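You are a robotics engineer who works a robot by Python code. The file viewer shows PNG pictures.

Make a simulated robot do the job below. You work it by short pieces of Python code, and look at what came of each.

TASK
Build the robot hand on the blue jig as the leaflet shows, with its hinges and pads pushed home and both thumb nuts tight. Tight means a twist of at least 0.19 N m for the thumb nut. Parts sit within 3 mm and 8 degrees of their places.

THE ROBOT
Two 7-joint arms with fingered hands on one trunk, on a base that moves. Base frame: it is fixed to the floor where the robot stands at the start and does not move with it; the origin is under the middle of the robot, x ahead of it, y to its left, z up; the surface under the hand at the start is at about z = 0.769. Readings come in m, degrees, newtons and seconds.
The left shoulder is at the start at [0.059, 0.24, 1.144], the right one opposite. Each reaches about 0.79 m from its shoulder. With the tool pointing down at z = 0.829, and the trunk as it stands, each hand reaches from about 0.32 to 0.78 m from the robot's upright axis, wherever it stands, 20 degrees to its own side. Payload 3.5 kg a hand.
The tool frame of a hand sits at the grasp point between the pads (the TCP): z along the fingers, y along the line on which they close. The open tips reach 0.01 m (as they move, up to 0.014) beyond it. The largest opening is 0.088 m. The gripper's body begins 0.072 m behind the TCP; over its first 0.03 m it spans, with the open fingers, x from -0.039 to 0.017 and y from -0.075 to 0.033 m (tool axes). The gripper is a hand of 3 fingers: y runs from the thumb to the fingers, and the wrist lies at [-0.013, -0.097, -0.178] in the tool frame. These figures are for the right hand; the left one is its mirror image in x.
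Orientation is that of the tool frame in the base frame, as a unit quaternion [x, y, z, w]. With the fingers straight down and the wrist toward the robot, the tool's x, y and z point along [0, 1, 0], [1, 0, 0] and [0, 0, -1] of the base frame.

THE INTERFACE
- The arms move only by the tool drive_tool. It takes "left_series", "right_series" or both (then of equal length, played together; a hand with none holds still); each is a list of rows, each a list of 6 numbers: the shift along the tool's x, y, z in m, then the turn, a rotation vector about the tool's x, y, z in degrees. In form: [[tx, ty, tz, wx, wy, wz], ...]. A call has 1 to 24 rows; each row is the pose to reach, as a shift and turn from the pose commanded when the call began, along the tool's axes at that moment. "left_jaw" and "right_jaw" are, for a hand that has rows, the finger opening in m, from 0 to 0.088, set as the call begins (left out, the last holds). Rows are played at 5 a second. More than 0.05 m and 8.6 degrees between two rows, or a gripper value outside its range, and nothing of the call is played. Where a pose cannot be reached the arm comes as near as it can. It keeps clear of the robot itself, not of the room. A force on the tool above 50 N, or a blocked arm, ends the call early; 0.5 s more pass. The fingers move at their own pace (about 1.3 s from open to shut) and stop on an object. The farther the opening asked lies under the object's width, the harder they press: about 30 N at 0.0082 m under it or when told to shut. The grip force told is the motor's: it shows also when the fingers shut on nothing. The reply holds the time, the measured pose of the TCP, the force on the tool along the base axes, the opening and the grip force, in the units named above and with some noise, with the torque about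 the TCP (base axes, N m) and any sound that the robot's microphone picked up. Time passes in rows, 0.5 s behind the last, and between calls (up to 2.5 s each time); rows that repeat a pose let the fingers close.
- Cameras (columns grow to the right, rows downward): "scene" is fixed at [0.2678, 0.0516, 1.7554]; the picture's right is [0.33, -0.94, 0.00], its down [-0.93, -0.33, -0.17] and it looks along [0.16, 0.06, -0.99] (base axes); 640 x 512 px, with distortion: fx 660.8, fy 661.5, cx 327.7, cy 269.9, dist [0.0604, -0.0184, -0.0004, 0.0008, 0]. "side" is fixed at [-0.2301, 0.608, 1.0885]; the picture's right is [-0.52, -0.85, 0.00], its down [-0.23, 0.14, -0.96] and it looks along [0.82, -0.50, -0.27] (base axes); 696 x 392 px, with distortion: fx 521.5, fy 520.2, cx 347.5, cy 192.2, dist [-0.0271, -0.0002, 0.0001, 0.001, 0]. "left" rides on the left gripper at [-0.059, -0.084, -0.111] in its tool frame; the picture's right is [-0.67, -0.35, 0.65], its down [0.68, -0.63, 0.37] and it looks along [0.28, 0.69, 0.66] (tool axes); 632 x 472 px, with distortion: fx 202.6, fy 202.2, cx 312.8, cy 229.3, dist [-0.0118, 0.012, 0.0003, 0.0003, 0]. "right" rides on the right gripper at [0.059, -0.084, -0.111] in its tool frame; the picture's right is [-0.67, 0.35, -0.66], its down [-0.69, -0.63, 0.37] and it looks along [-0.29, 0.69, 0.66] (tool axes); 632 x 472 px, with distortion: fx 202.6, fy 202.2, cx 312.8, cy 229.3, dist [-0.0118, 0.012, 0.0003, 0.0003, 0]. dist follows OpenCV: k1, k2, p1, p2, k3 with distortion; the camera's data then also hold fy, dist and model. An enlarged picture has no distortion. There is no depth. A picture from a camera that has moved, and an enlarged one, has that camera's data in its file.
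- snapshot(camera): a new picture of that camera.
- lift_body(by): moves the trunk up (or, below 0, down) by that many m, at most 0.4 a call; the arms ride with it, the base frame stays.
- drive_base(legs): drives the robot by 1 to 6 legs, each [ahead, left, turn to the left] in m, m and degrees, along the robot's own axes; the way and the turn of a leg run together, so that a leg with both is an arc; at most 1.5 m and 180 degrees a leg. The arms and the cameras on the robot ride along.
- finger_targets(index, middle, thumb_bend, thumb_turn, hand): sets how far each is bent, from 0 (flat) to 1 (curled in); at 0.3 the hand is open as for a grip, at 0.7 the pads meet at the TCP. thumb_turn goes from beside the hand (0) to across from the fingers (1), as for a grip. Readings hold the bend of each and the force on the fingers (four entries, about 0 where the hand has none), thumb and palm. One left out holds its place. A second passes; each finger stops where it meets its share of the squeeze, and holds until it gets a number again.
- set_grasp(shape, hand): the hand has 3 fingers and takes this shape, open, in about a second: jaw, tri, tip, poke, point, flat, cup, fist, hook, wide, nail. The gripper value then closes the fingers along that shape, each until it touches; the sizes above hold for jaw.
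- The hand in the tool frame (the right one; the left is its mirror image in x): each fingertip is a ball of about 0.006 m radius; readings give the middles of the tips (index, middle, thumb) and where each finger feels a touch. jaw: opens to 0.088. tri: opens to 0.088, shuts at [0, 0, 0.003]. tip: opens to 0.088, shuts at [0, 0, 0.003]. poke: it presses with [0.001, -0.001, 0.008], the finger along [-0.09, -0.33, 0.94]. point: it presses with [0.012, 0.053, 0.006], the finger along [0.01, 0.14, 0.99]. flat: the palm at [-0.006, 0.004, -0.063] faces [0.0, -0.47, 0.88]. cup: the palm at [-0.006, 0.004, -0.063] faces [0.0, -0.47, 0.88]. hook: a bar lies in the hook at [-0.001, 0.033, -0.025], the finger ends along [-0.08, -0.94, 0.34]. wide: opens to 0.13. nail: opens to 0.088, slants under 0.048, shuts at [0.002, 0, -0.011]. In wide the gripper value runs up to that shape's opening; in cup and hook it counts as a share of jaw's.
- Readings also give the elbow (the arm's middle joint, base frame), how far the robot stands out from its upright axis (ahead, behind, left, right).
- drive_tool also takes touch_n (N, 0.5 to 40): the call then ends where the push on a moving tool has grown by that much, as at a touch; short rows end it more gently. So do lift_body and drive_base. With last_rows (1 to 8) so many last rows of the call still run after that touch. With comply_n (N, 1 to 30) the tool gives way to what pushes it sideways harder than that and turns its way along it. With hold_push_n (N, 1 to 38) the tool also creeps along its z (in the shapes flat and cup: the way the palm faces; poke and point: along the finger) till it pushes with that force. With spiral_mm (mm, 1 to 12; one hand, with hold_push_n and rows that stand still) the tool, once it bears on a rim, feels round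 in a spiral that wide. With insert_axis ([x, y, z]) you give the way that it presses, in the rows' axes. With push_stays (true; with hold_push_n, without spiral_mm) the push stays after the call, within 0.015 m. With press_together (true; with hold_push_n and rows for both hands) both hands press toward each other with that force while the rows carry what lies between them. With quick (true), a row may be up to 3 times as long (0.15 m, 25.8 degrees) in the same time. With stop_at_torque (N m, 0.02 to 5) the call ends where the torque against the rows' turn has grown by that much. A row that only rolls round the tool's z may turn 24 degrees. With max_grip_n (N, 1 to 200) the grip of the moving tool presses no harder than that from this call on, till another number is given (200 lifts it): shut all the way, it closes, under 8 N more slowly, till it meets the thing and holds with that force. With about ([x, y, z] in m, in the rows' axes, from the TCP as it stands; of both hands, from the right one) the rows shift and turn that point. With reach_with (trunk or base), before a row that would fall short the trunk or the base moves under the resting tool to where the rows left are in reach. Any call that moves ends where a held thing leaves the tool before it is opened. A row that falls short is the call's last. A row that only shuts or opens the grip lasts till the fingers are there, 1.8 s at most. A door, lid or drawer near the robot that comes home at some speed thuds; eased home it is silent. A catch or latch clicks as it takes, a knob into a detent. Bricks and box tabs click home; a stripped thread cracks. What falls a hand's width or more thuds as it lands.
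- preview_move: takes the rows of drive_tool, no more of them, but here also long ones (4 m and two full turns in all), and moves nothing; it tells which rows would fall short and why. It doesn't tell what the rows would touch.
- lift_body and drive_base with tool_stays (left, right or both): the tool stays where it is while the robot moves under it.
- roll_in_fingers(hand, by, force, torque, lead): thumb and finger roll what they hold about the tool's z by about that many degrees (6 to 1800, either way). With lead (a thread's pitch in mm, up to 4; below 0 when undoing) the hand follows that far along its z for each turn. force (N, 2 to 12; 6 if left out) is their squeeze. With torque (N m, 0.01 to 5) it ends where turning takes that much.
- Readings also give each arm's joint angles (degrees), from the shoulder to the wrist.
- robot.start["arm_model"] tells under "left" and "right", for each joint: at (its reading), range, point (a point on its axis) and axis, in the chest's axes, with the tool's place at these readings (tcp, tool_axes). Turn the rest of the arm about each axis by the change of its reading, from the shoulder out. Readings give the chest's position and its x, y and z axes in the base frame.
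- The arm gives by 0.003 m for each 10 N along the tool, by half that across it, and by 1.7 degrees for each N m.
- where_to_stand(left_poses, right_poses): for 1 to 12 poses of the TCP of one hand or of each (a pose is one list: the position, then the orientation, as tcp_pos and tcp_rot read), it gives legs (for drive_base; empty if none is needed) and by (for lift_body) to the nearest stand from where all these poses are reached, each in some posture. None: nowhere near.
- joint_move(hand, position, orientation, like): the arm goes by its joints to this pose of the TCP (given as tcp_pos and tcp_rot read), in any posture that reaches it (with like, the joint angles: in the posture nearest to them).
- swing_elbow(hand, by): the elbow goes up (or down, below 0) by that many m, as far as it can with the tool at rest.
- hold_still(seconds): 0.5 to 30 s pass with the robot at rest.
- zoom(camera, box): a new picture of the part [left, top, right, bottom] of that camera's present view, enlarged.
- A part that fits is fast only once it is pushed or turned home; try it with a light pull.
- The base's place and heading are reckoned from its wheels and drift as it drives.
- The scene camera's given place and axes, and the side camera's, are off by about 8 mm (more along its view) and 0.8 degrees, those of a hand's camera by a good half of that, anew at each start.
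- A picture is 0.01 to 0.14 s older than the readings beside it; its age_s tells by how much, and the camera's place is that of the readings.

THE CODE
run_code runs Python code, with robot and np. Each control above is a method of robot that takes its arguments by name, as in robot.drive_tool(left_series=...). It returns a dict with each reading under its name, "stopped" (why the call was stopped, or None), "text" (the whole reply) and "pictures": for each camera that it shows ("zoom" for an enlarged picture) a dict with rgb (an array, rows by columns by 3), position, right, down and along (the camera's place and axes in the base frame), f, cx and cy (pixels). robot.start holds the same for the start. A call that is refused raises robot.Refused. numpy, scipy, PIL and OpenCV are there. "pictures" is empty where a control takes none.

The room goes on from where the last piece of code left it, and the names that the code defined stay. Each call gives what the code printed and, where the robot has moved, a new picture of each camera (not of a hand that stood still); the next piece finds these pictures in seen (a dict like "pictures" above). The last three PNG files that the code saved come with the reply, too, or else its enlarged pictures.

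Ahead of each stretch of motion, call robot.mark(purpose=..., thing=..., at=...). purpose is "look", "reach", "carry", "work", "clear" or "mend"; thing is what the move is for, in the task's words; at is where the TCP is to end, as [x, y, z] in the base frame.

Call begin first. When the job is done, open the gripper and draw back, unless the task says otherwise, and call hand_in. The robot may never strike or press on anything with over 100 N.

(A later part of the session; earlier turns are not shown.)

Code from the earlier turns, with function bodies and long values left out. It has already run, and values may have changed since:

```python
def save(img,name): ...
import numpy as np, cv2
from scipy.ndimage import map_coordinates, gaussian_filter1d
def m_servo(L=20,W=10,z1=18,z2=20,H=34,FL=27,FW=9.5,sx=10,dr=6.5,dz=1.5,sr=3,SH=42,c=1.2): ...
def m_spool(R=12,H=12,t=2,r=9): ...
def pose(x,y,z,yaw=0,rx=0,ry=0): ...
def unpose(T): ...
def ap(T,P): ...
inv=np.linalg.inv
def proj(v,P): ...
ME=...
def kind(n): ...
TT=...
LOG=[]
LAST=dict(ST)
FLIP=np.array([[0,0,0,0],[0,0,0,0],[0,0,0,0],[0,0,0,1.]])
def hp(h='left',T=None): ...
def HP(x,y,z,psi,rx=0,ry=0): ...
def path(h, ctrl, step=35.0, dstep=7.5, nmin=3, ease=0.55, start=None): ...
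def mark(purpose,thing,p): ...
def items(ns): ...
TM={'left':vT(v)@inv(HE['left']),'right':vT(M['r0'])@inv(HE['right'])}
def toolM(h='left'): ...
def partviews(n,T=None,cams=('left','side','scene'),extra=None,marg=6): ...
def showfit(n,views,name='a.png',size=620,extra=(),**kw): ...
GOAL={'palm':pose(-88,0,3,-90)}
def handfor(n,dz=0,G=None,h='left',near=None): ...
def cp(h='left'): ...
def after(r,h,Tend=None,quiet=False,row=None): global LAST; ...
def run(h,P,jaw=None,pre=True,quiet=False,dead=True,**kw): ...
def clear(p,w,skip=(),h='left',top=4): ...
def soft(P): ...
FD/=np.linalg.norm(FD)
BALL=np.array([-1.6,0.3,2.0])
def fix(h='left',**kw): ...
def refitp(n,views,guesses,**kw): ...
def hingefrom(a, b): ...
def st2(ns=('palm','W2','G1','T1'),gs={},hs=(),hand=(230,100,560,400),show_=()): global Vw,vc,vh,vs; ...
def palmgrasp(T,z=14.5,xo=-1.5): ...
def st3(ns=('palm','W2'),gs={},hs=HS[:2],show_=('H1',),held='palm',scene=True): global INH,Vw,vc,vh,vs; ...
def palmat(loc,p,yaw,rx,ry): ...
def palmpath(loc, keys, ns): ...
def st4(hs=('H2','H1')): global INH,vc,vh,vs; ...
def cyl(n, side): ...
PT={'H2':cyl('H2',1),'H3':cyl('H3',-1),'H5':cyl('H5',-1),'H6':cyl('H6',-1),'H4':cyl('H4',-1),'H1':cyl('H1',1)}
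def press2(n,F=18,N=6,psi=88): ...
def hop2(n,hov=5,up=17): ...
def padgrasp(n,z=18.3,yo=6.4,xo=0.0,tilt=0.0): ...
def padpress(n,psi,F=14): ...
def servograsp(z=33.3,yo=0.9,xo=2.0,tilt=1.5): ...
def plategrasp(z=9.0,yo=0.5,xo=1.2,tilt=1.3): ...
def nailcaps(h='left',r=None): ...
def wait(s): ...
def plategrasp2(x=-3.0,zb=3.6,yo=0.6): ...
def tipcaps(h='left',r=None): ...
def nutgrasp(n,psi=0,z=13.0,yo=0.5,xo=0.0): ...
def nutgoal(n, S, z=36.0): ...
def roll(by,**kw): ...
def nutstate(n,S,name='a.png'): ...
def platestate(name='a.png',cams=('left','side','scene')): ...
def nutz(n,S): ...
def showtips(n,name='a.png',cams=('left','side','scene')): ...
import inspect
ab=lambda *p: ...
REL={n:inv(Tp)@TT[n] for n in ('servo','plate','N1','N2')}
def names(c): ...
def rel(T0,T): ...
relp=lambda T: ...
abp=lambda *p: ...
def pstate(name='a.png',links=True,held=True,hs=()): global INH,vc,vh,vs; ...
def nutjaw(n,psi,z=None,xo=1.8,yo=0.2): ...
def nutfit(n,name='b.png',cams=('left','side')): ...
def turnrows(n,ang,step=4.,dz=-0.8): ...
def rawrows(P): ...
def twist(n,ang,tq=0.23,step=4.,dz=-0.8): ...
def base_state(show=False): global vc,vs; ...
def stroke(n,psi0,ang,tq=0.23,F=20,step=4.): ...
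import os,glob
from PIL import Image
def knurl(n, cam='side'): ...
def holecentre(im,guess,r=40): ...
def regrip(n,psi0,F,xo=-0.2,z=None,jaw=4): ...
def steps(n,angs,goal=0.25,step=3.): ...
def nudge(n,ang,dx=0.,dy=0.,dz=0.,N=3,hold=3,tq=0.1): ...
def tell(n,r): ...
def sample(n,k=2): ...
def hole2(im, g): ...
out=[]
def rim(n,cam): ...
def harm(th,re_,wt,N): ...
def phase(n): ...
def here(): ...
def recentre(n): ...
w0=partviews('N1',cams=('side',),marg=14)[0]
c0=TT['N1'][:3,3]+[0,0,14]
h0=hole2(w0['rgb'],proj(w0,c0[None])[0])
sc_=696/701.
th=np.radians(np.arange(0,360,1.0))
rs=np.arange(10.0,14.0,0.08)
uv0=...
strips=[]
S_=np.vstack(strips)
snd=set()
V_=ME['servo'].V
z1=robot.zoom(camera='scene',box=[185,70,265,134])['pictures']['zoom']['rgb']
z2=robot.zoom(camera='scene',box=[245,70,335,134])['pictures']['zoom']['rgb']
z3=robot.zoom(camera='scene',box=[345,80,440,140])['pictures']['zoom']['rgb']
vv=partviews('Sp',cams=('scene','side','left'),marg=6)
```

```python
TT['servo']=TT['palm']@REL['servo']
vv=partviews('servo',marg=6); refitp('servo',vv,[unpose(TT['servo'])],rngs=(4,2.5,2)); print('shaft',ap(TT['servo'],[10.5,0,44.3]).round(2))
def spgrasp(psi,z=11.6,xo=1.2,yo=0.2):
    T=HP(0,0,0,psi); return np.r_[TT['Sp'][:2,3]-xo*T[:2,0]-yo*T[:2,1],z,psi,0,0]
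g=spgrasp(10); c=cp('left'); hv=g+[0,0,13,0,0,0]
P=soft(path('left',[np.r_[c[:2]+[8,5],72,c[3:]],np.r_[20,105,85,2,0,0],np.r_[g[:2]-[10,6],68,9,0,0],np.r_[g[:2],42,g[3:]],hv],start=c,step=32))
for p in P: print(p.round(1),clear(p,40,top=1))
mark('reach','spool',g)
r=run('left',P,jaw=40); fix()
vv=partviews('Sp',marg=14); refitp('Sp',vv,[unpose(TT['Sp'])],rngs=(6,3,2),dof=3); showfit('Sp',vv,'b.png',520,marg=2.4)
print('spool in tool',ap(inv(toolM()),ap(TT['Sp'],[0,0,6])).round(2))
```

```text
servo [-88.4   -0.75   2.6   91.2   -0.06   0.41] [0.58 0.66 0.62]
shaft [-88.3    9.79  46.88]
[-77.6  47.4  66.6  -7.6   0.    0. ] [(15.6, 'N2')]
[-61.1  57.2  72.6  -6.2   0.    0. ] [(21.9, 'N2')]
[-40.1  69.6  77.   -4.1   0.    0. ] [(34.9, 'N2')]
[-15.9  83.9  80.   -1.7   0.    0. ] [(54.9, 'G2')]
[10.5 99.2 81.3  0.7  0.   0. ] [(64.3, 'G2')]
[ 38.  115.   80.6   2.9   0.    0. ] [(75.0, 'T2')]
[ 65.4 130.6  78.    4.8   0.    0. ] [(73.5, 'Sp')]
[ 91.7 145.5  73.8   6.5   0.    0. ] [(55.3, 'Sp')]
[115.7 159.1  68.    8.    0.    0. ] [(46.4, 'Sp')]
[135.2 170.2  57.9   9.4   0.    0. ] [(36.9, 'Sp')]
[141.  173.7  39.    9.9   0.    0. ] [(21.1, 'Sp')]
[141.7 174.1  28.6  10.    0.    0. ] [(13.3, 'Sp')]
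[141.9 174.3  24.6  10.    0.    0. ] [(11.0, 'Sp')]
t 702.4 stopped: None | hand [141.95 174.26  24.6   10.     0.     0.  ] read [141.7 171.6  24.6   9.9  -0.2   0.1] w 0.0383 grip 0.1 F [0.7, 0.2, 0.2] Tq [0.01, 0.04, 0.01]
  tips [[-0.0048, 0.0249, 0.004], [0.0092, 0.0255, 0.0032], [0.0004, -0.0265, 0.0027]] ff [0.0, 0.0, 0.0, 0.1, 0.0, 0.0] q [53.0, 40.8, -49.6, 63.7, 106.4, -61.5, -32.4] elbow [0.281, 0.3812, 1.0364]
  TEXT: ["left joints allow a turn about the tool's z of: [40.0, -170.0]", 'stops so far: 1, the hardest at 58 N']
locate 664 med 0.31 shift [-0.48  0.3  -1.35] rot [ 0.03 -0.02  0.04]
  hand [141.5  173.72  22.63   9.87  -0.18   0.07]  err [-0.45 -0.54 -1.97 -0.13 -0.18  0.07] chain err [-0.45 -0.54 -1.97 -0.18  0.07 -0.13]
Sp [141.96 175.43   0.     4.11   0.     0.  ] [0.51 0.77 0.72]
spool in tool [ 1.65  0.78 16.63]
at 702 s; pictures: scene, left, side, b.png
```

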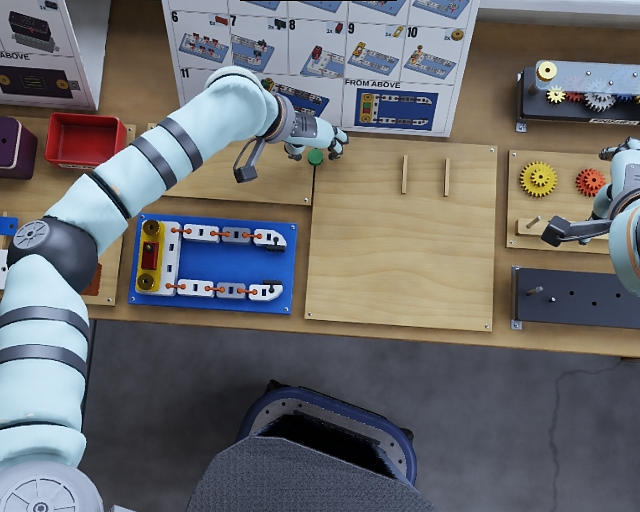

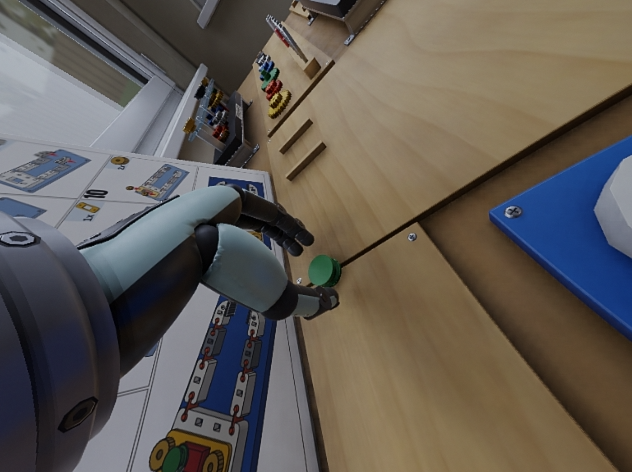

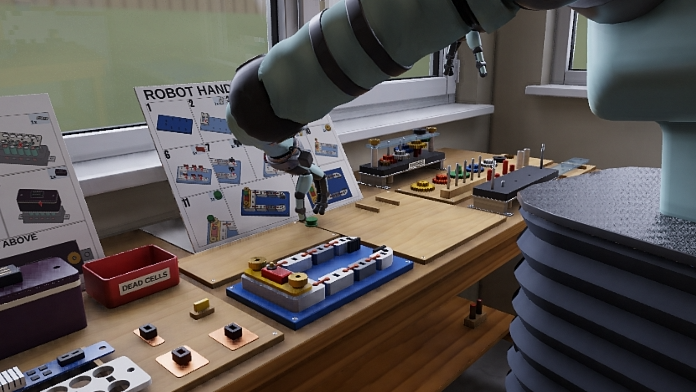

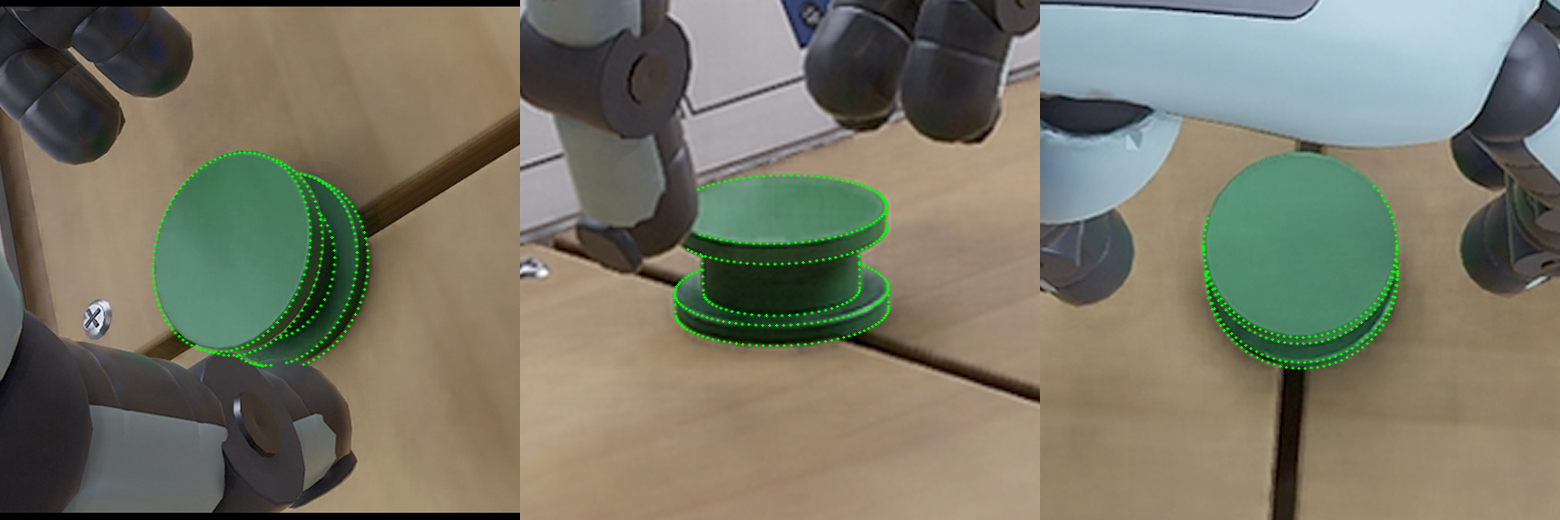

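```python
here(); g=spgrasp(10,z=11.0,xo=1.4)
r=run('left',[np.r_[g[:2],z,g[3:]] for z in (18.5,14.5,12.2,11.0)],touch_n=3); fix()
print('spool in tool',ap(inv(toolM()),ap(TT['Sp'],[0,0,6])).round(2))
c=cp('left'); g2=np.r_[g[:2],c[2]+(0.4 if r['stopped'] else 0),g[3:]]
r=run('left',[g2]*5,jaw=6,max_grip_n=8); fix(held='Sp')
vv=partviews('Sp',marg=14); refitp('Sp',vv,[unpose(TT['Sp'])+[0,0,z,0,0,0] for z in (0,1,2,3)],rngs=(8,5,3,2),prior=(2.,50.)); showfit('Sp',vv,'b.png',520,marg=2.4)
INH=inv(TM['left'])@TT['Sp']; print('  in hand',unpose(FLIP@INH).round(2))
```

```text
t 703.3 stopped: None | hand [142.01 174.02  11.    10.     0.     0.  ] read [141.2 172.8  11.3  10.4  -0.3   0.1] w 0.0383 grip 0.0 F [-0.3, -0.1, -1.0] Tq [-0.01, 0.01, 0.01]
  tips [[-0.0048, 0.0249, 0.004], [0.0092, 0.0255, 0.0032], [0.0004, -0.0265, 0.0027]] ff [0.0, 0.0, 0.0, 0.0, 0.0, 0.1] q [52.6, 39.4, -49.4, 61.5, 106.0, -60.6, -33.9] elbow [0.2809, 0.3765, 1.0338]
  TEXT: ["left joints allow a turn about the tool's z of: [30.0, -160.0]", 'stops so far: 1, the hardest at 58 N']
locate 629 med 0.28 shift [-0.87  0.31  0.85] rot [ 0.01 -0.08 -0.03]
  hand [141.53 174.68  12.03  10.4   -0.29   0.04]  err [-0.48  0.67  1.03  0.4  -0.29  0.04] chain err [-0.48  0.67  1.03 -0.29  0.04  0.4 ]
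spool in tool [0.69 0.57 6.03]
t 704.8 stopped: None | hand [142.01 174.02  11.72  10.     0.     0.  ] read [142.8 172.5  12.6   9.9   0.1  -0.2] w 0.0147 grip 8.1 F [-0.1, 0.5, -0.5] Tq [0.0, 0.03, -0.01]
  tips [[-0.0049, 0.0122, 0.0034], [0.0097, 0.0138, 0.0033], [-0.0002, -0.0149, 0.0015]] ff [5.8, 2.6, 0.0, 0.0, 8.0, 0.0] q [52.2, 39.4, -49.1, 61.8, 106.0, -60.2, -34.9] elbow [0.281, 0.3765, 1.0309]
  TEXT: ["left joints allow a turn about the tool's z of: [30.0, -160.0]", 'stops so far: 1, the hardest at 58 N', 'left_mean force: [0.17, -0.13, 0.2]', 'left_touch: [[-0.004, 0.01, 0.0029], [0.0086, 0.0101, 0.0027], [0.0007, -0.012, 0.0019]]']
locate 477 med 0.22 shift [-0.87 -0.02 -1.21] rot [ 0.05 -0.15  0.04]
  hand [142.26 173.86  10.67   9.87   0.27  -0.4 ]  err [ 0.25 -0.16 -1.05 -0.13  0.27 -0.4 ] chain err [ 0.14 -0.02 -0.53  0.13 -0.37  0.06]
Sp [141.7  176.75   3.08   5.19   3.07   2.34] [0.62 0.64 0.39]
  in hand [-0.11  2.92 -7.6  -4.7   3.22  2.22]
at 705 s; pictures: scene, left, side, b.png
```

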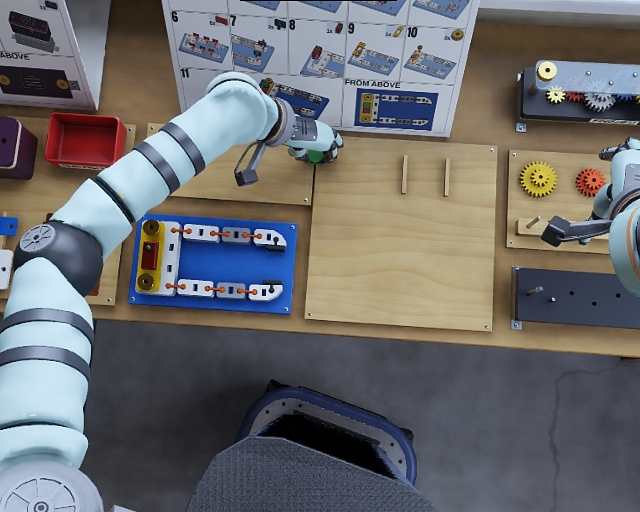

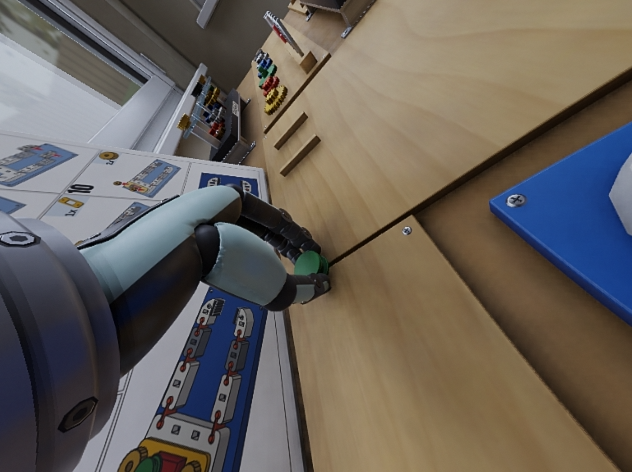

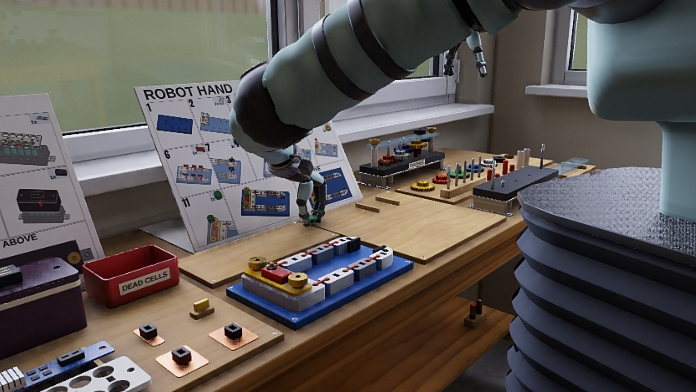

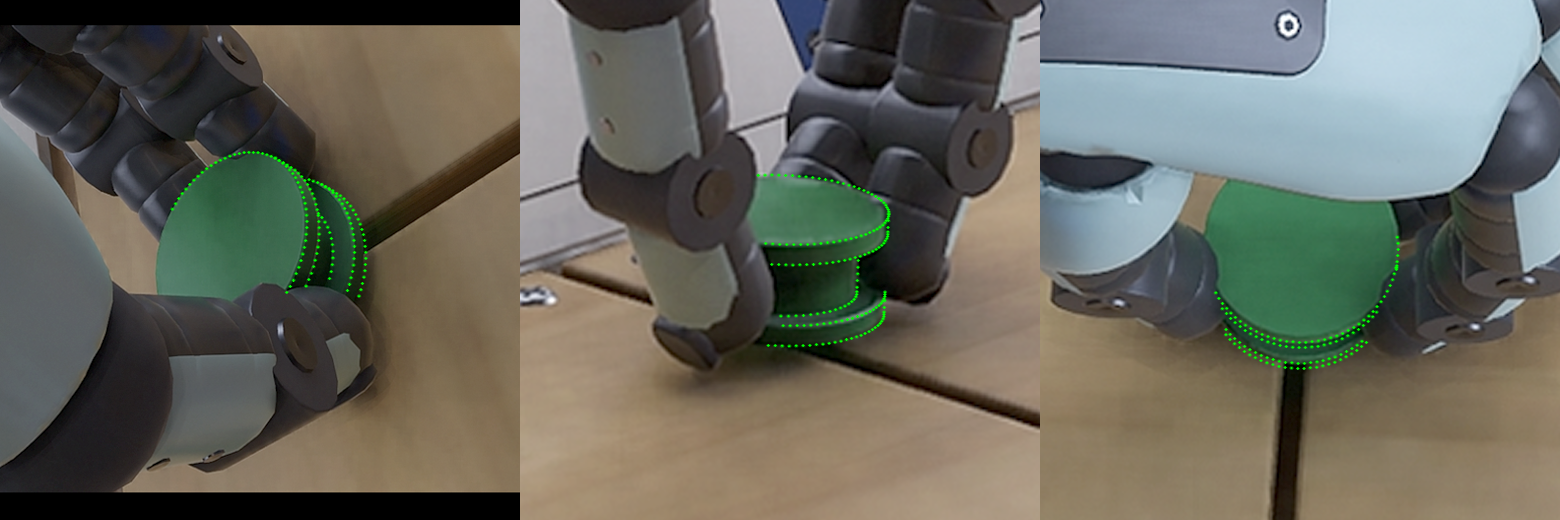

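```python
S_=ap(TT['servo'],[10.5,0,44.3]); GOAL['Sp']=pose(S_[0],S_[1],41.1,0); ps=handfor('Sp',near=0)[3]; GOAL['Sp']=pose(S_[0],S_[1],41.1,5-ps)
g=handfor('Sp',10.5,near=5); c=cp('left'); print(g.round(2))
P=soft(path('left',[np.r_[c[:2],45,c[3:]],np.r_[c[:2]-[14,10],78,c[3:]],np.r_[25,92,92,7,g[4]/2,g[5]/2],np.r_[g[:2]+[12,8],86,g[3:]],np.r_[g[:2],g[2]+12,g[3:]],g],start=c,step=30))
print(len(P),min(clear(p,18,skip=('Sp',),top=1)[0] for p in P[-8:]))
mark('carry','spool',handfor('Sp',0,near=5))
r=run('left',P); TT['Sp']=TM['left']@INH; fix(held='Sp'); TT['Sp']=TM['left']@INH
vv=partviews('Sp',marg=12,extra=ap(TT['servo'],[[10.5,0,36],[4,-7,36],[17,7,36]]))
refitp('Sp',vv,[unpose(TT['Sp'])+[0,0,0,0,a,b] for a,b in ((0,0),(-3,0),(0,-3),(3,0),(0,3))],rngs=(8,5,3,2),prior=(2.,50.))
INH=inv(TM['left'])@TT['Sp']; print('  in hand',unpose(FLIP@INH).round(2))
v2=partviews('servo',marg=6); refitp('servo',v2,[unpose(TT['servo'])],rngs=(4,2.5,2)); print('shaft',ap(TT['servo'],[10.5,0,44.3]).round(2))
showfit('Sp',vv,'b.png',620,marg=2.4,extra=items(['servo']))
```

```text
[-88.27   7.3   59.35   5.    -3.02  -2.49]
16 (9.7, 'servo')
t 708.3 stopped: None | hand [-88.27   7.3   59.35   5.    -3.02  -2.49] read [-87.7   3.6  61.8   5.   -3.2  -2.5] w 0.0151 grip 7.5 F [-0.5, 0.2, 0.0] Tq [0.01, 0.02, 0.01]
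  tips [[-0.0058, 0.0113, 0.0039], [0.0097, 0.0138, 0.0033], [-0.0002, -0.0149, 0.0015]] ff [6.3, 3.2, 0.1, 0.0, 8.0, 0.0] q [9.3, 84.1, -29.8, 105.2, 132.7, -54.6, -55.3] elbow [0.0835, 0.5356, 1.1284]
  TEXT: ["left joints allow a turn about the tool's z of: [210.0, -30.0]", 'stops so far: 1, the hardest at 58 N', 'left_touch: [[-0.004, 0.0091, 0.0028], [0.0075, 0.0094, 0.0029], [0.0003, -0.0121, 0.0025]]']
locate 2672 med 0.34 shift [-1.16 -0.03  0.6 ] rot [ 0.03 -0.03  0.01]
  hand [-88.79   6.25  61.84   4.98  -3.25  -2.55]  err [-0.52 -1.05  2.49 -0.02 -0.23 -0.06] chain err [-0.52 -1.05  2.49 -0.23 -0.06 -0.03]
Sp [-88.85   9.55  53.58   2.19  -0.56   0.48] [0.59 0.77 0.78]
  in hand [-0.09  3.79 -8.05 -2.77  2.94  2.78]
servo [-89.33  -0.67   2.73  91.49   0.32   1.91] [0.61 0.64 0.56]
shaft [-88.13   9.58  47.08]
at 708 s; pictures: scene, left, side, b.png
```

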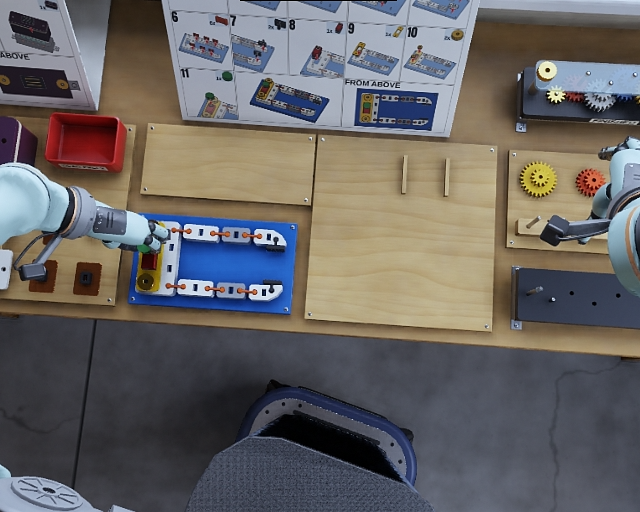

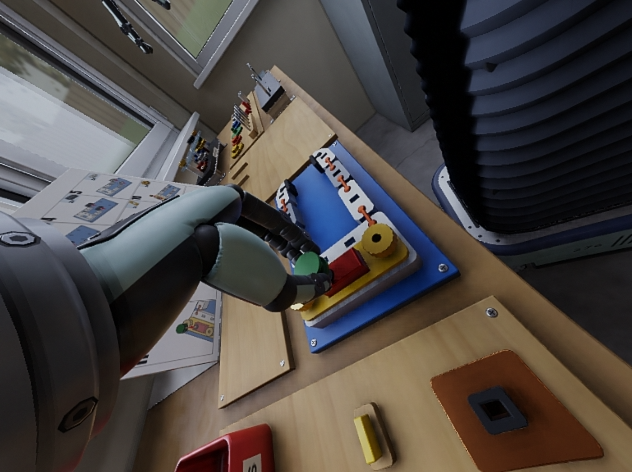

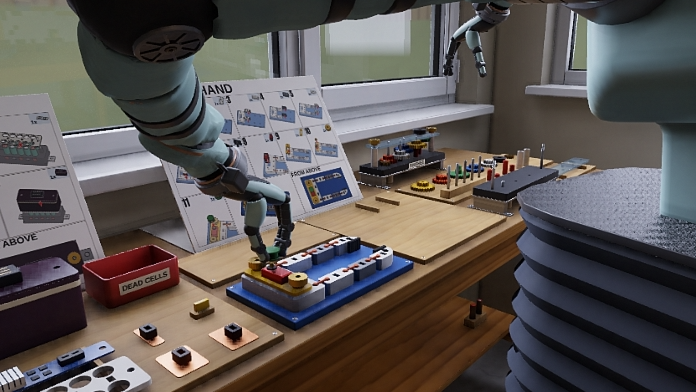

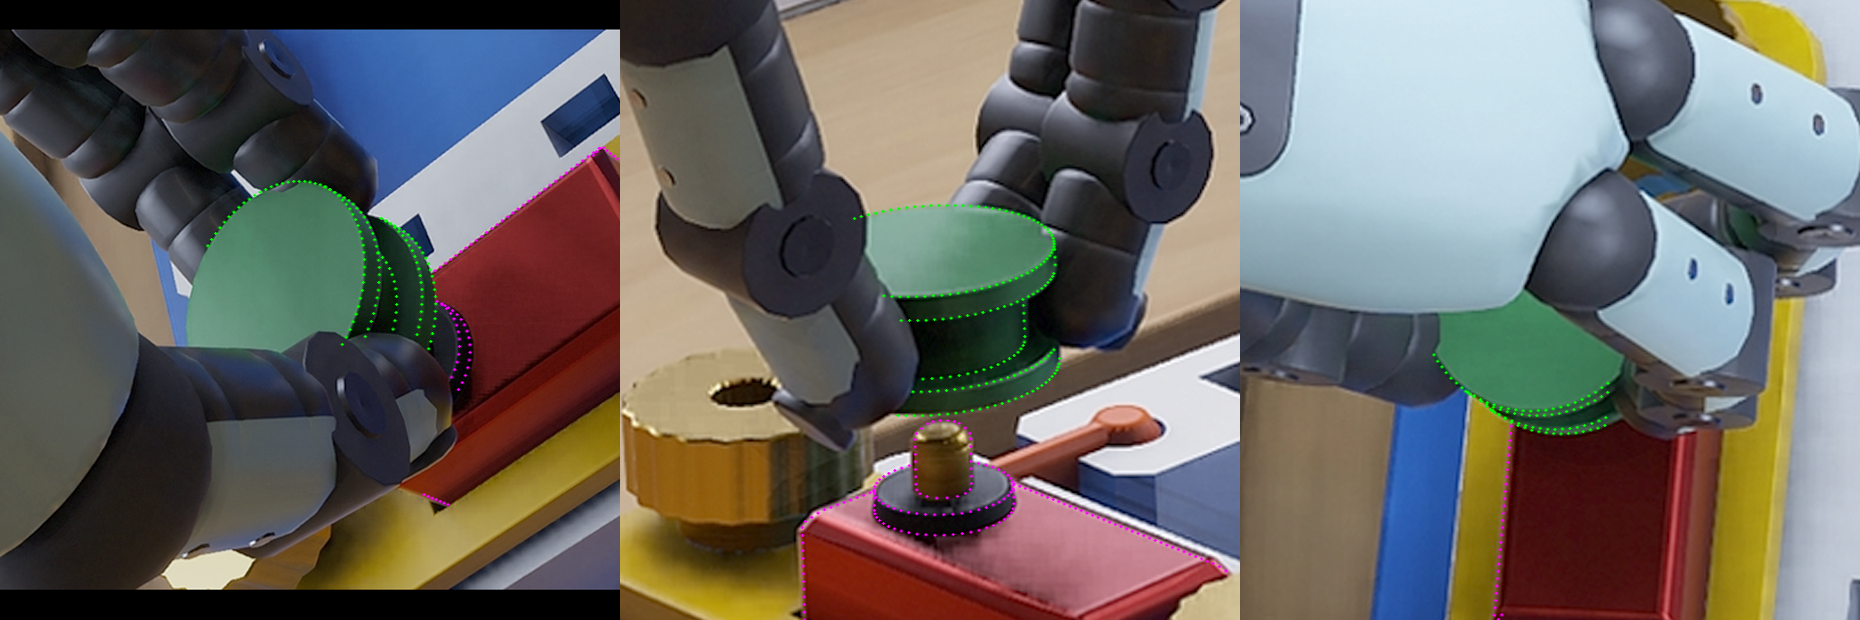

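```python
GOAL['Sp']=pose(-88.2,9.7,41.1,unpose(TT['Sp'])[3]); here()
P=[handfor('Sp',dz,near=5) for dz in (10.5,8,6,4,2,0.5,-0.8,-1.8)]
r=run('left',P,touch_n=4); TT['Sp']=TM['left']@INH; fix(held='Sp'); TT['Sp']=TM['left']@INH
vv=partviews('Sp',marg=12,extra=ap(TT['servo'],[[10.5,0,36],[4,-7,36],[17,7,36]]))
refitp('Sp',vv,[unpose(TT['Sp'])+[0,0,z,0,a,b] for z in (0,2) for a,b in ((0,0),(-3,0),(0,-3),(3,0),(0,3))],rngs=(8,5,3,2),prior=(2.,50.))
INH=inv(TM['left'])@TT['Sp']; print('  in hand',unpose(FLIP@INH).round(2))
showfit('Sp',vv,'b.png',620,marg=2.4,extra=items(['servo']))
```

```text
t 710.5 stopped: stopped in row 8 (left hand): the force on the tool changed by as much as was asked; the commanded pose now lies on the row's line, as far along as the tool got | hand [-88.55   6.38  50.04   4.98  -2.59  -2.84] read [-87.5   3.7  50.    5.   -2.6  -2.7] w 0.015 grip 7.8 F [-0.5, -0.4, 1.0] Tq [0.05, 0.0, 0.0]
  tips [[-0.0058, 0.0113, 0.0039], [0.0098, 0.0122, 0.003], [-0.0001, -0.0159, 0.0018]] ff [6.1, 3.8, 0.1, 0.0, 7.7, 0.0] q [8.6, 82.2, -29.9, 104.0, 131.6, -53.9, -57.1] elbow [0.0832, 0.5359, 1.1201]
  TEXT: ["left joints allow a turn about the tool's z of: [210.0, -30.0]", 'heard: snap', 'stops so far: 1, the hardest at 58 N', "stopped in row 8 (left hand): the force on the tool changed by as much as was asked; the commanded pose now lies on the row's line, as far along as the tool got", 'left_touch: [[-0.0033, 0.0092, 0.0037], [0.0078, 0.011, 0.0026], [0.0006, -0.0129, 0.0026]]']
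locate 2527 med 0.35 shift [-1.38  0.06 -0.74] rot [ 0.08 -0.22  0.04]
  hand [-88.45   5.96  49.51   4.99  -2.4   -2.97]  err [ 0.09 -0.43 -0.53  0.01  0.19 -0.12] chain err [ 0.09 -0.43 -0.53  0.19 -0.12  0.02]
Sp [-89.04   9.46  41.4   -1.78  -0.08  -0.57] [0.58 0.74 0.7 ]
  in hand [-0.66  3.91 -7.92 -6.78  2.52  2.18]
at 710 s; pictures: scene, left, side, b.png
```

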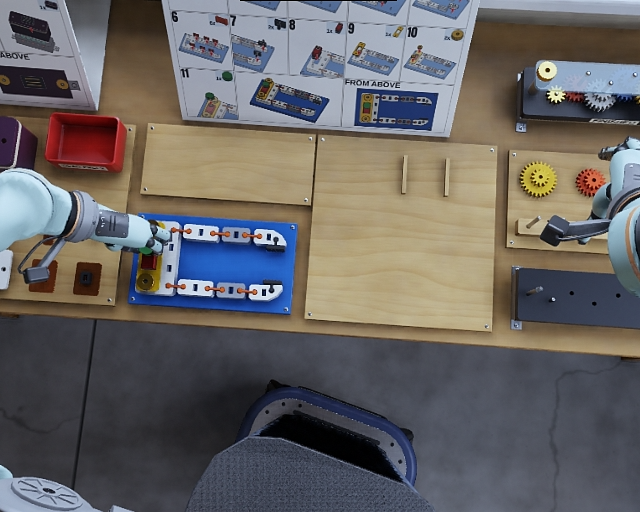

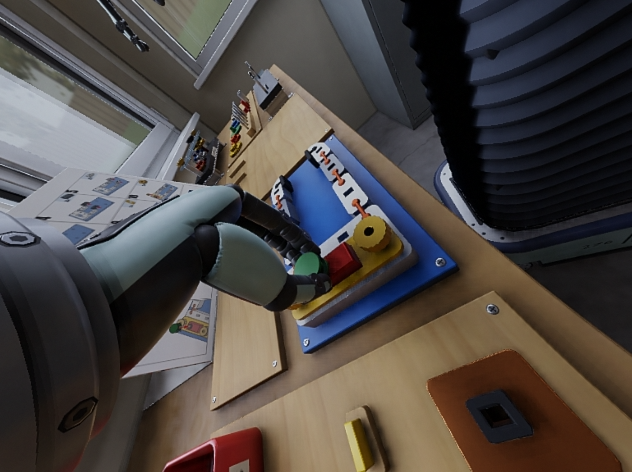

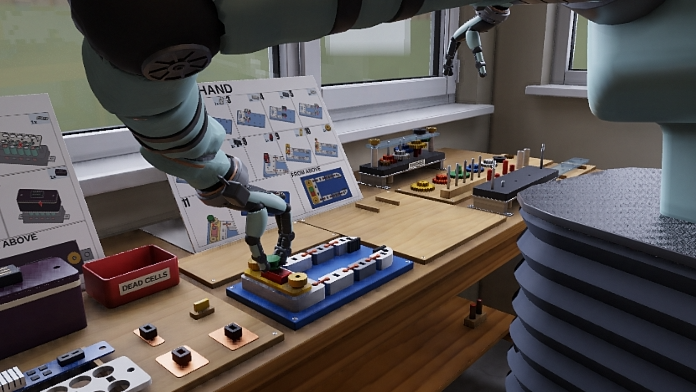

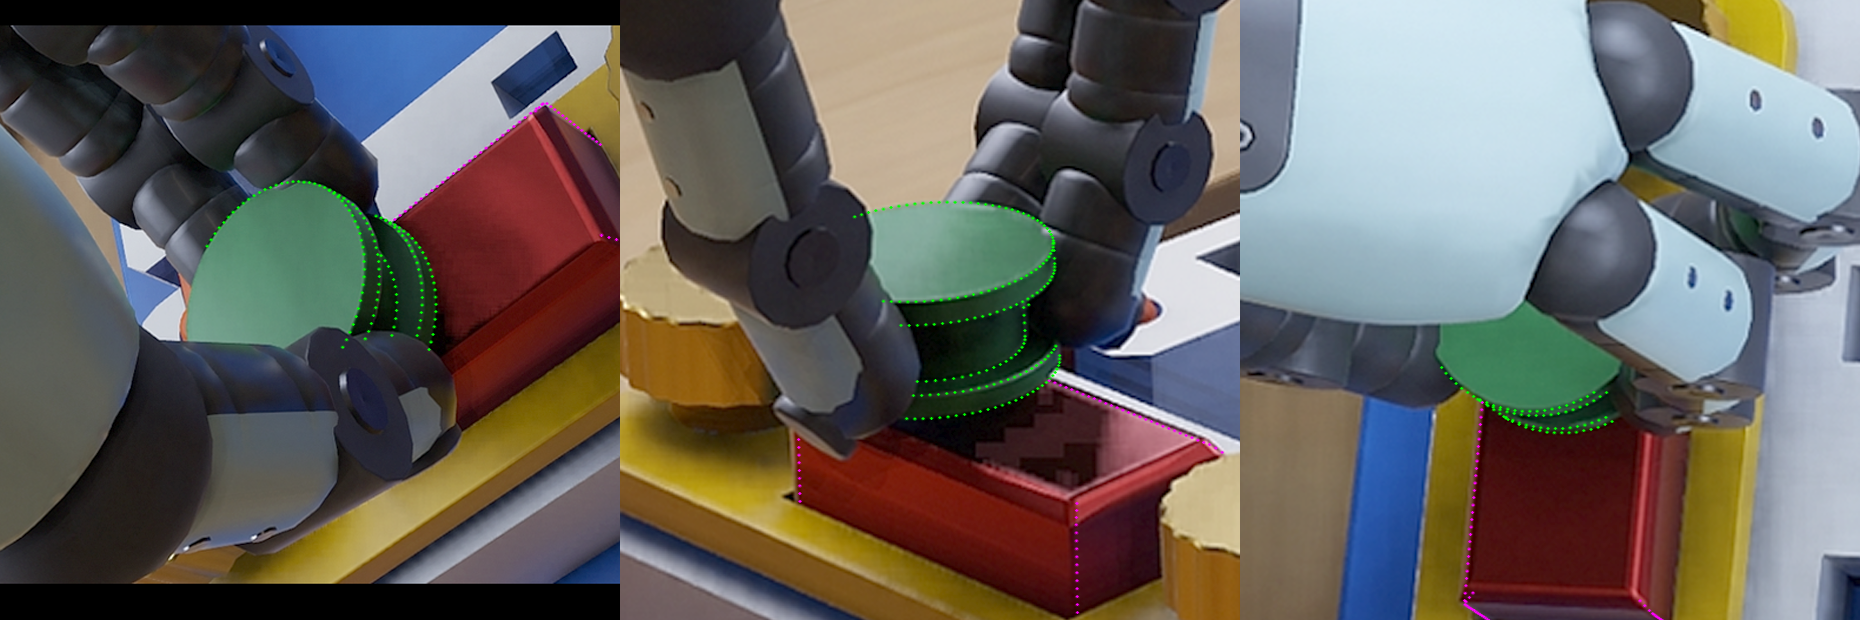

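```python
print([k for k in LAST if not k.startswith(('left','right'))])
for x in LOG:
    d=x[4]
    if 60<x[1]<295:
        p=hp(T=x[3]); print('%.1f'%x[1],d['left_shape'],p[:4].round(1).tolist(),'w',d['left_width'],'g',d['left_grip_force'],'Fz',d['left_wrist_force'][2],'ff',d['left_finger forces'][0],'S' if d['stopped'] else '',d.get('heard',''))
save(np.zeros((8,8,3),np.uint8),'a.png')
```

```text
['stopped', 'text', 'time', 'trunk travel left (down, up)', 'robot x, y, heading', 'stands out', 'chest position', 'chest axes', 'heard', 'stops so far', 'stopped in row 8 (left hand)', 'pictures']
60.2 jaw [-27.5, 181.8, 14.5, 88.2] w 0.0164 g 10.9 Fz 0.0 ff 0.3  
62.2 jaw [34.6, 43.5, 33.3, 92.0] w 0.0133 g 15.2 Fz 0.5 ff 12.1  
63.3 jaw [33.7, 43.0, 31.0, 96.6] w 0.0138 g 15.2 Fz 0.0 ff 12.6  
64.6 jaw [33.2, 43.2, 16.6, 95.2] w 0.0127 g 14.6 Fz 2.8 ff 13.2  
65.5 jaw [33.5, 43.7, 17.1, 91.6] w 0.012 g 15.3 Fz 7.4 ff 15.4  
66.2 jaw [33.5, 43.6, 18.5, 87.8] w 0.0123 g 15.0 Fz 2.5 ff 13.9  
68.7 jaw [33.6, 43.3, 46.0, 88.2] w 0.0332 g 0.1 Fz -0.6 ff 0.0  
71.4 jaw [43.7, 148.5, 15.5, 37.6] w 0.0335 g 0.0 Fz 0.2 ff 0.1  
72.7 jaw [43.7, 148.5, 14.5, 37.6] w 0.0183 g 14.7 Fz -0.2 ff 5.8  
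77.9 jaw [73.7, -42.3, 33.3, -91.6] w 0.0159 g 14.8 Fz 0.0 ff 9.0  
79.4 jaw [73.7, -41.8, 15.9, -93.0] w 0.0159 g 14.8 Fz 2.6 ff 9.4  
81.8 jaw [73.6, -41.4, 47.0, -93.1] w 0.0321 g 0.0 Fz 0.3 ff 0.0  
87.6 jaw [319.5, 177.6, 40.0, 90.9] w 0.0321 g 0.0 Fz -0.5 ff 0.1  
89.0 jaw [319.5, 177.6, 14.5, 90.9] w 0.0321 g 0.0 Fz 0.2 ff 0.0  
90.2 jaw [319.5, 177.6, 14.5, 90.9] w 0.0187 g 15.5 Fz 0.0 ff 8.0  
91.5 jaw [293.7, 163.2, 58.4, 77.4] w 0.0171 g 15.1 Fz 0.4 ff 8.1  
97.2 jaw [76.6, 42.0, 32.8, -91.7] w 0.0167 g 14.7 Fz 0.3 ff 8.4  
98.9 jaw [75.9, 42.4, 15.8, -91.4] w 0.0165 g 14.9 Fz 1.8 ff 8.3  
101.1 jaw [76.1, 42.2, 44.4, -91.4] w 0.0322 g 0.2 Fz 0.2 ff 0.0  
105.0 jaw [390.6, 19.0, 33.3, -23.5] w 0.0181 g 0.1 Fz -0.4 ff 0.1  
106.0 jaw [390.6, 19.0, 19.3, -23.5] w 0.0181 g 0.1 Fz 0.3 ff 0.1  
107.2 jaw [390.6, 19.0, 18.5, -23.5] w 0.0002 g 7.4 Fz -0.3 ff 4.1  
113.0 jaw [58.2, 44.3, 43.9, 96.5] w 0.0002 g 7.5 Fz 0.2 ff 6.3  
114.5 jaw [57.7, 43.1, 31.0, 96.9] w 0.0002 g 7.7 Fz 1.3 ff 6.2  
116.9 jaw [57.6, 43.0, 49.4, 97.1] w 0.0157 g 0.0 Fz 0.4 ff 0.1  
120.4 jaw [349.7, 15.0, 33.0, 113.2] w 0.0157 g 0.1 Fz -0.9 ff 0.1  
121.6 jaw [349.7, 15.0, 19.0, 113.2] w 0.0157 g 0.1 Fz -0.4 ff 0.0  
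122.8 jaw [349.7, 15.0, 18.7, 113.2] w 0.0001 g 7.8 Fz 1.1 ff 5.2  
126.7 jaw [58.1, -41.5, 43.8, 93.4] w 0.0001 g 7.3 Fz -0.5 ff 5.7  
128.7 jaw [59.4, -41.7, 31.5, 92.9] w 0.0001 g 7.6 Fz 0.7 ff 6.0 S 
130.9 jaw [58.2, -42.3, 49.7, 92.8] w 0.0168 g 0.0 Fz 0.2 ff 0.1  
134.6 jaw [329.7, 129.9, 33.3, 71.5] w 0.0168 g 0.0 Fz 0.1 ff 0.0  
135.7 jaw [329.7, 129.9, 19.3, 71.5] w 0.0168 g 0.0 Fz -0.2 ff 0.0  
137.0 jaw [329.7, 129.9, 19.0, 71.5] w 0.0012 g 7.2 Fz -1.2 ff 4.1  
141.0 jaw [9.3, 42.3, 44.5, 90.1] w 0.0 g 7.6 Fz 0.4 ff 5.0  
142.1 jaw [9.3, 42.0, 42.0, 86.6] w 0.0 g 7.1 Fz -0.5 ff 5.0  
143.3 jaw [9.3, 42.0, 32.5, 86.4] w 0.0 g 8.0 Fz -0.4 ff 5.1  
145.8 jaw [9.5, 41.7, 51.0, 86.5] w 0.0138 g 0.1 Fz -0.6 ff 0.0  
148.8 jaw [211.6, 40.9, 33.0, 76.9] w 0.0138 g 0.1 Fz -0.4 ff 0.0  
150.1 jaw [211.6, 40.9, 19.0, 76.9] w 0.0138 g 0.0 Fz 0.6 ff 0.0  
151.3 jaw [211.6, 40.9, 18.7, 76.9] w 0.0007 g 5.1 Fz 0.6 ff 4.2  
154.7 jaw [11.2, -41.3, 43.8, 92.8] w 0.0008 g 5.0 Fz 0.0 ff 3.4  
156.4 jaw [10.5, -41.9, 30.7, 89.4] w 0.001 g 7.9 Fz 1.8 ff 3.6  
158.6 jaw [10.8, -42.1, 49.1, 89.3] w 0.0163 g 0.0 Fz -0.4 ff 0.0  
160.9 jaw [108.7, 146.4, 32.5, 90.8] w 0.0121 g 0.0 Fz 0.2 ff 0.1  
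162.2 jaw [108.7, 146.4, 19.5, 90.8] w 0.0121 g 0.1 Fz -0.6 ff 0.1  
163.4 jaw [108.7, 147.2, 18.9, 90.8] w 0.0015 g 6.2 Fz 0.5 ff 4.2  
166.1 jaw [-47.8, -42.9, 43.3, 89.3] w 0.0024 g 7.3 Fz -0.1 ff 4.2  
167.7 jaw [-48.2, -42.8, 30.6, 87.2] w 0.0022 g 7.1 Fz 0.8 ff 5.5  
169.9 jaw [-47.9, -43.2, 48.8, 87.1] w 0.0166 g 0.1 Fz -0.1 ff 0.0  
172.8 jaw [-90.3, 191.6, 33.0, 85.4] w 0.0166 g 0.0 Fz 0.2 ff 0.0  
173.9 jaw [-90.3, 191.6, 19.0, 85.4] w 0.0166 g 0.1 Fz -1.1 ff 0.0  
175.1 jaw [-90.3, 191.6, 18.7, 85.4] w 0.0032 g 7.6 Fz -0.6 ff 2.1  
177.2 jaw [-47.8, 42.8, 44.4, 88.3] w 0.0038 g 7.6 Fz 0.1 ff 3.8  
178.8 jaw [-48.5, 41.0, 31.4, 88.2] w 0.0038 g 7.8 Fz 1.3 ff 4.1  
181.0 jaw [-48.1, 40.6, 50.3, 88.2] w 0.017 g 0.1 Fz 0.8 ff 0.0  
182.6 poke [-47.8, 40.1, 48.7, 88.2] w 0.0001 g 0.0 Fz 1.0 ff 0.0  
184.1 poke [-50.6, 40.0, 35.8, 88.0] w 0.0001 g 0.0 Fz 0.4 ff 0.0  
185.1 poke [-49.8, 40.4, 27.5, 87.8] w 0.0001 g 0.1 Fz 12.9 ff 12.8  
186.6 poke [-50.0, 40.5, 27.2, 87.7] w 0.0001 g 0.0 Fz 23.7 ff 24.4  
188.4 poke [-51.3, -43.1, 40.5, 88.0] w 0.0001 g 0.1 Fz -0.1 ff 0.1  
190.3 poke [-50.1, -40.3, 16.3, 87.7] w 0.0001 g 0.0 Fz 9.8 ff 23.9  
192.9 poke [-46.4, -38.5, 42.7, 88.2] w 0.0001 g 0.1 Fz -0.1 ff 15.4 S 
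195.7 poke [-48.5, -37.8, 37.4, 88.3] w 0.0001 g 0.1 Fz -0.5 ff 6.4  
197.9 poke [-48.8, -37.1, 28.0, 88.3] w 0.0001 g 0.0 Fz 2.3 ff 5.6  
200.2 poke [-44.4, -22.0, 26.2, 88.3] w 0.0001 g 0.1 Fz 0.4 ff 0.1  
203.8 poke [-95.0, -5.3, 64.5, 9.4] w 0.0001 g 0.0 Fz -0.1 ff 0.0  
204.7 jaw [-96.0, -3.6, 63.9, 9.4] w 0.0792 g 0.0 Fz 0.6 ff 0.1  
206.6 jaw [-86.5, -3.9, 23.1, 9.1] w 0.0703 g 0.0 Fz 0.2 ff 0.0  
208.4 jaw [-86.0, -4.4, 22.7, 9.2] w 0.0494 g 20.1 Fz 0.2 ff 11.6  
210.3 jaw [-85.4, -6.6, 28.9, 8.2] w 0.0493 g 19.8 Fz -0.3 ff 11.8  
212.5 jaw [-79.2, -0.1, 35.5, 0.0] w 0.0494 g 20.3 Fz -0.4 ff 11.9  
214.9 jaw [-79.6, -0.5, 26.0, -0.1] w 0.0464 g 19.7 Fz -1.8 ff 12.1  
216.4 jaw [-79.9, -0.5, 15.5, 0.0] w 0.0463 g 20.2 Fz 3.9 ff 12.1  
223.0 jaw [-39.5, -42.5, 60.6, 88.0] w 0.0659 g 0.0 Fz -0.1 ff 0.1  
224.6 poke [-38.3, -42.3, 61.6, 86.9] w 0.0 g 0.0 Fz -0.6 ff 0.0  
226.0 poke [-39.5, -42.5, 34.6, 88.0] w 0.0 g 0.1 Fz 0.5 ff 0.0  
227.6 poke [-38.1, -42.1, 27.6, 88.4] w 0.0 g 0.0 Fz 18.2 ff 18.4  
229.1 poke [-4.3, -43.7, 35.6, 88.0] w 0.0 g 0.0 Fz -1.3 ff 0.1  
230.7 poke [-4.1, -42.7, 26.7, 87.8] w 0.0 g 0.1 Fz 18.0 ff 18.9  
232.3 poke [44.4, -43.8, 35.6, 88.0] w 0.0 g 0.0 Fz -0.4 ff 0.0  
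234.0 poke [45.4, -44.3, 26.4, 88.2] w 0.0 g 0.0 Fz 14.3 ff 14.1  
235.8 poke [44.1, 40.4, 35.6, 88.0] w 0.0 g 0.0 Fz -0.3 ff 0.1  
237.3 poke [43.6, 41.2, 26.6, 88.2] w 0.0 g 0.1 Fz 18.2 ff 18.3  
238.8 poke [-3.7, 41.6, 35.6, 88.0] w 0.0 g 0.1 Fz 0.2 ff 0.0  
240.4 poke [-2.0, 42.4, 26.2, 87.7] w 0.0 g 0.0 Fz 18.0 ff 18.1  
242.1 poke [-39.2, 41.4, 35.6, 88.0] w 0.0 g 0.1 Fz -0.2 ff 0.0  
244.0 poke [-36.2, 39.9, 27.9, 87.9] w 0.0 g 0.0 Fz 18.0 ff 17.3  
247.9 poke [-67.5, 137.2, 52.4, 8.8] w 0.0 g 0.1 Fz -1.1 ff 0.0  
248.8 jaw [-67.5, 137.2, 52.4, 8.8] w 0.0785 g 0.0 Fz -0.5 ff 0.0  
250.8 jaw [-67.5, 137.2, 18.4, 8.8] w 0.0272 g 0.1 Fz -0.5 ff 0.1  
252.1 jaw [-67.3, 137.3, 18.4, 8.7] w 0.0125 g 7.0 Fz -0.5 ff 6.5  
257.0 jaw [94.1, 33.7, 43.6, -89.4] w 0.0136 g 7.0 Fz 0.3 ff 4.9  
257.8 jaw [94.5, 33.5, 40.2, -94.1] w 0.013 g 7.0 Fz 0.3 ff 5.0  
259.1 jaw [94.4, 33.5, 31.4, -92.7] w 0.013 g 7.3 Fz -0.3 ff 5.1  
261.6 jaw [94.1, 34.0, 47.6, -92.9] w 0.0228 g 0.0 Fz -0.4 ff 0.0  
263.8 jaw [94.5, 38.2, 29.9, -90.1] w 0.0 g 4.8 Fz 2.4 ff 0.1 S 
272.4 jaw [93.5, 42.8, 54.9, -78.2] w 0.0 g 10.1 Fz 0.2 ff 0.0  
277.7 jaw [102.8, 183.0, 32.4, 90.4] w 0.0315 g 0.0 Fz -0.2 ff 0.0  
278.8 jaw [102.8, 183.1, 18.4, 90.2] w 0.0315 g 0.1 Fz 0.6 ff 0.0  
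280.1 jaw [102.8, 183.7, 17.7, 90.2] w 0.0163 g 10.2 Fz 0.7 ff 2.1  
282.8 jaw [93.6, -32.3, 43.8, 83.2] w 0.0145 g 10.6 Fz 0.3 ff 5.0  
283.9 jaw [92.7, -33.0, 40.1, 83.1] w 0.0145 g 10.0 Fz -0.1 ff 5.0  
285.2 jaw [92.7, -33.1, 31.4, 83.0] w 0.0145 g 10.0 Fz -0.2 ff 5.0  
287.4 jaw [92.6, -33.5, 46.7, 83.0] w 0.0263 g 0.1 Fz 0.2 ff 0.0  
289.6 jaw [93.1, -33.8, 30.5, 86.9] w 0.0004 g 4.9 Fz 1.5 ff 0.0 S 
293.8 jaw [375.2, 148.7, 51.0, 80.0] w 0.0509 g 0.1 Fz -0.9 ff 0.0
at 710 s; pictures: a.png
```

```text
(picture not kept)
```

```python
print(PT); print(BALL,FD)
for k_ in ('hinge','pad'):
    kk=kind('H1' if k_=='hinge' else 'P1'); V_=ME[kk].V; print(kk,V_.min(0).round(2),V_.max(0).round(2),np.unique(V_[:,2].round(2)))
```

```text
{'H2': array([-37.6876, -41.6051,  23.    ]), 'H3': array([ -2.4574, -42.8528,  23.    ]), 'H5': array([ 46.1846, -42.9744,  23.    ]), 'H6': array([45.9278, 41.2904, 23.    ]), 'H4': array([-1.933 , 42.4532, 23.    ]), 'H1': array([-37.358 ,  42.2609,  23.    ])}
[-1.6  0.3  2. ] [ 0.09   -0.3299  0.9397]
H [-14.97  -3.97   0.  ] [14.97  3.97 20.1 ] [ 0.    0.1   1.2   1.86 18.24 18.9  20.   20.1 ]
P [-13.85  -4.     0.  ] [13.85 14.4  19.95] [ 0.    0.1   0.85  1.2   1.86 18.09 18.75 19.1  19.85 19.95]
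at 710 s; pictures: none, as the robot has not moved
```

```python
mark('work','spool',cp('left'))
r=robot.drive_tool(left_series=[[0]*6]*5,left_jaw=0.006,max_grip_n=14,hold_push_n=10); after(r,'left',None,row=[0]*6)
fix(held='Sp')
vv=partviews('Sp',marg=12,extra=ap(TT['servo'],[[10.5,0,36],[4,-7,36],[17,7,36]]))
refitp('Sp',vv,[unpose(TT['Sp'])+[0,0,z,0,0,0] for z in (0,-1)],rngs=(6,4,3,2),prior=(2.,50.))
showfit('Sp',vv,'b.png',620,marg=2.4,extra=items(['servo']))
```

```text
t 711.6 stopped: None | hand [-87.92   6.01  49.21   5.1   -2.29  -3.09] read [-87.    3.8  49.7   5.1  -2.5  -2.9] w 0.0151 grip 14.2 F [-2.2, 0.8, 9.4] Tq [0.07, -0.01, 0.0]
  tips [[-0.006, 0.0089, 0.0033], [0.0092, 0.0124, 0.0019], [-0.0005, -0.0138, 0.0018]] ff [8.2, 8.9, 0.0, 0.0, 18.6, 0.0] q [8.7, 81.9, -30.1, 103.7, 131.3, -53.9, -57.1] elbow [0.0857, 0.5387, 1.1187]
  TEXT: ["left joints allow a turn about the tool's z of: [200.0, -30.0]", 'stops so far: 1, the hardest at 58 N', 'left_mean force: [-1.21, 0.57, 7.87]', 'left_touch: [[-0.0045, 0.0079, 0.0015], [0.0088, 0.0103, 0.0044], [0.0008, -0.0119, 0.0016]]']
locate 2550 med 0.37 shift [-1.39 -0.32 -0.82] rot [-0.07 -0.18  0.06]
  hand [-88.63   5.6   48.52   5.07  -2.26  -2.92]  err [-0.71 -0.41 -0.69 -0.04  0.04  0.18] chain err [-0.71 -0.41 -0.69  0.04  0.18 -0.04]
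Sp [-88.86   9.66  41.36  -2.37   0.25   0.21] [0.54 0.76 0.58]
at 712 s; pictures: scene, side, b.png
```

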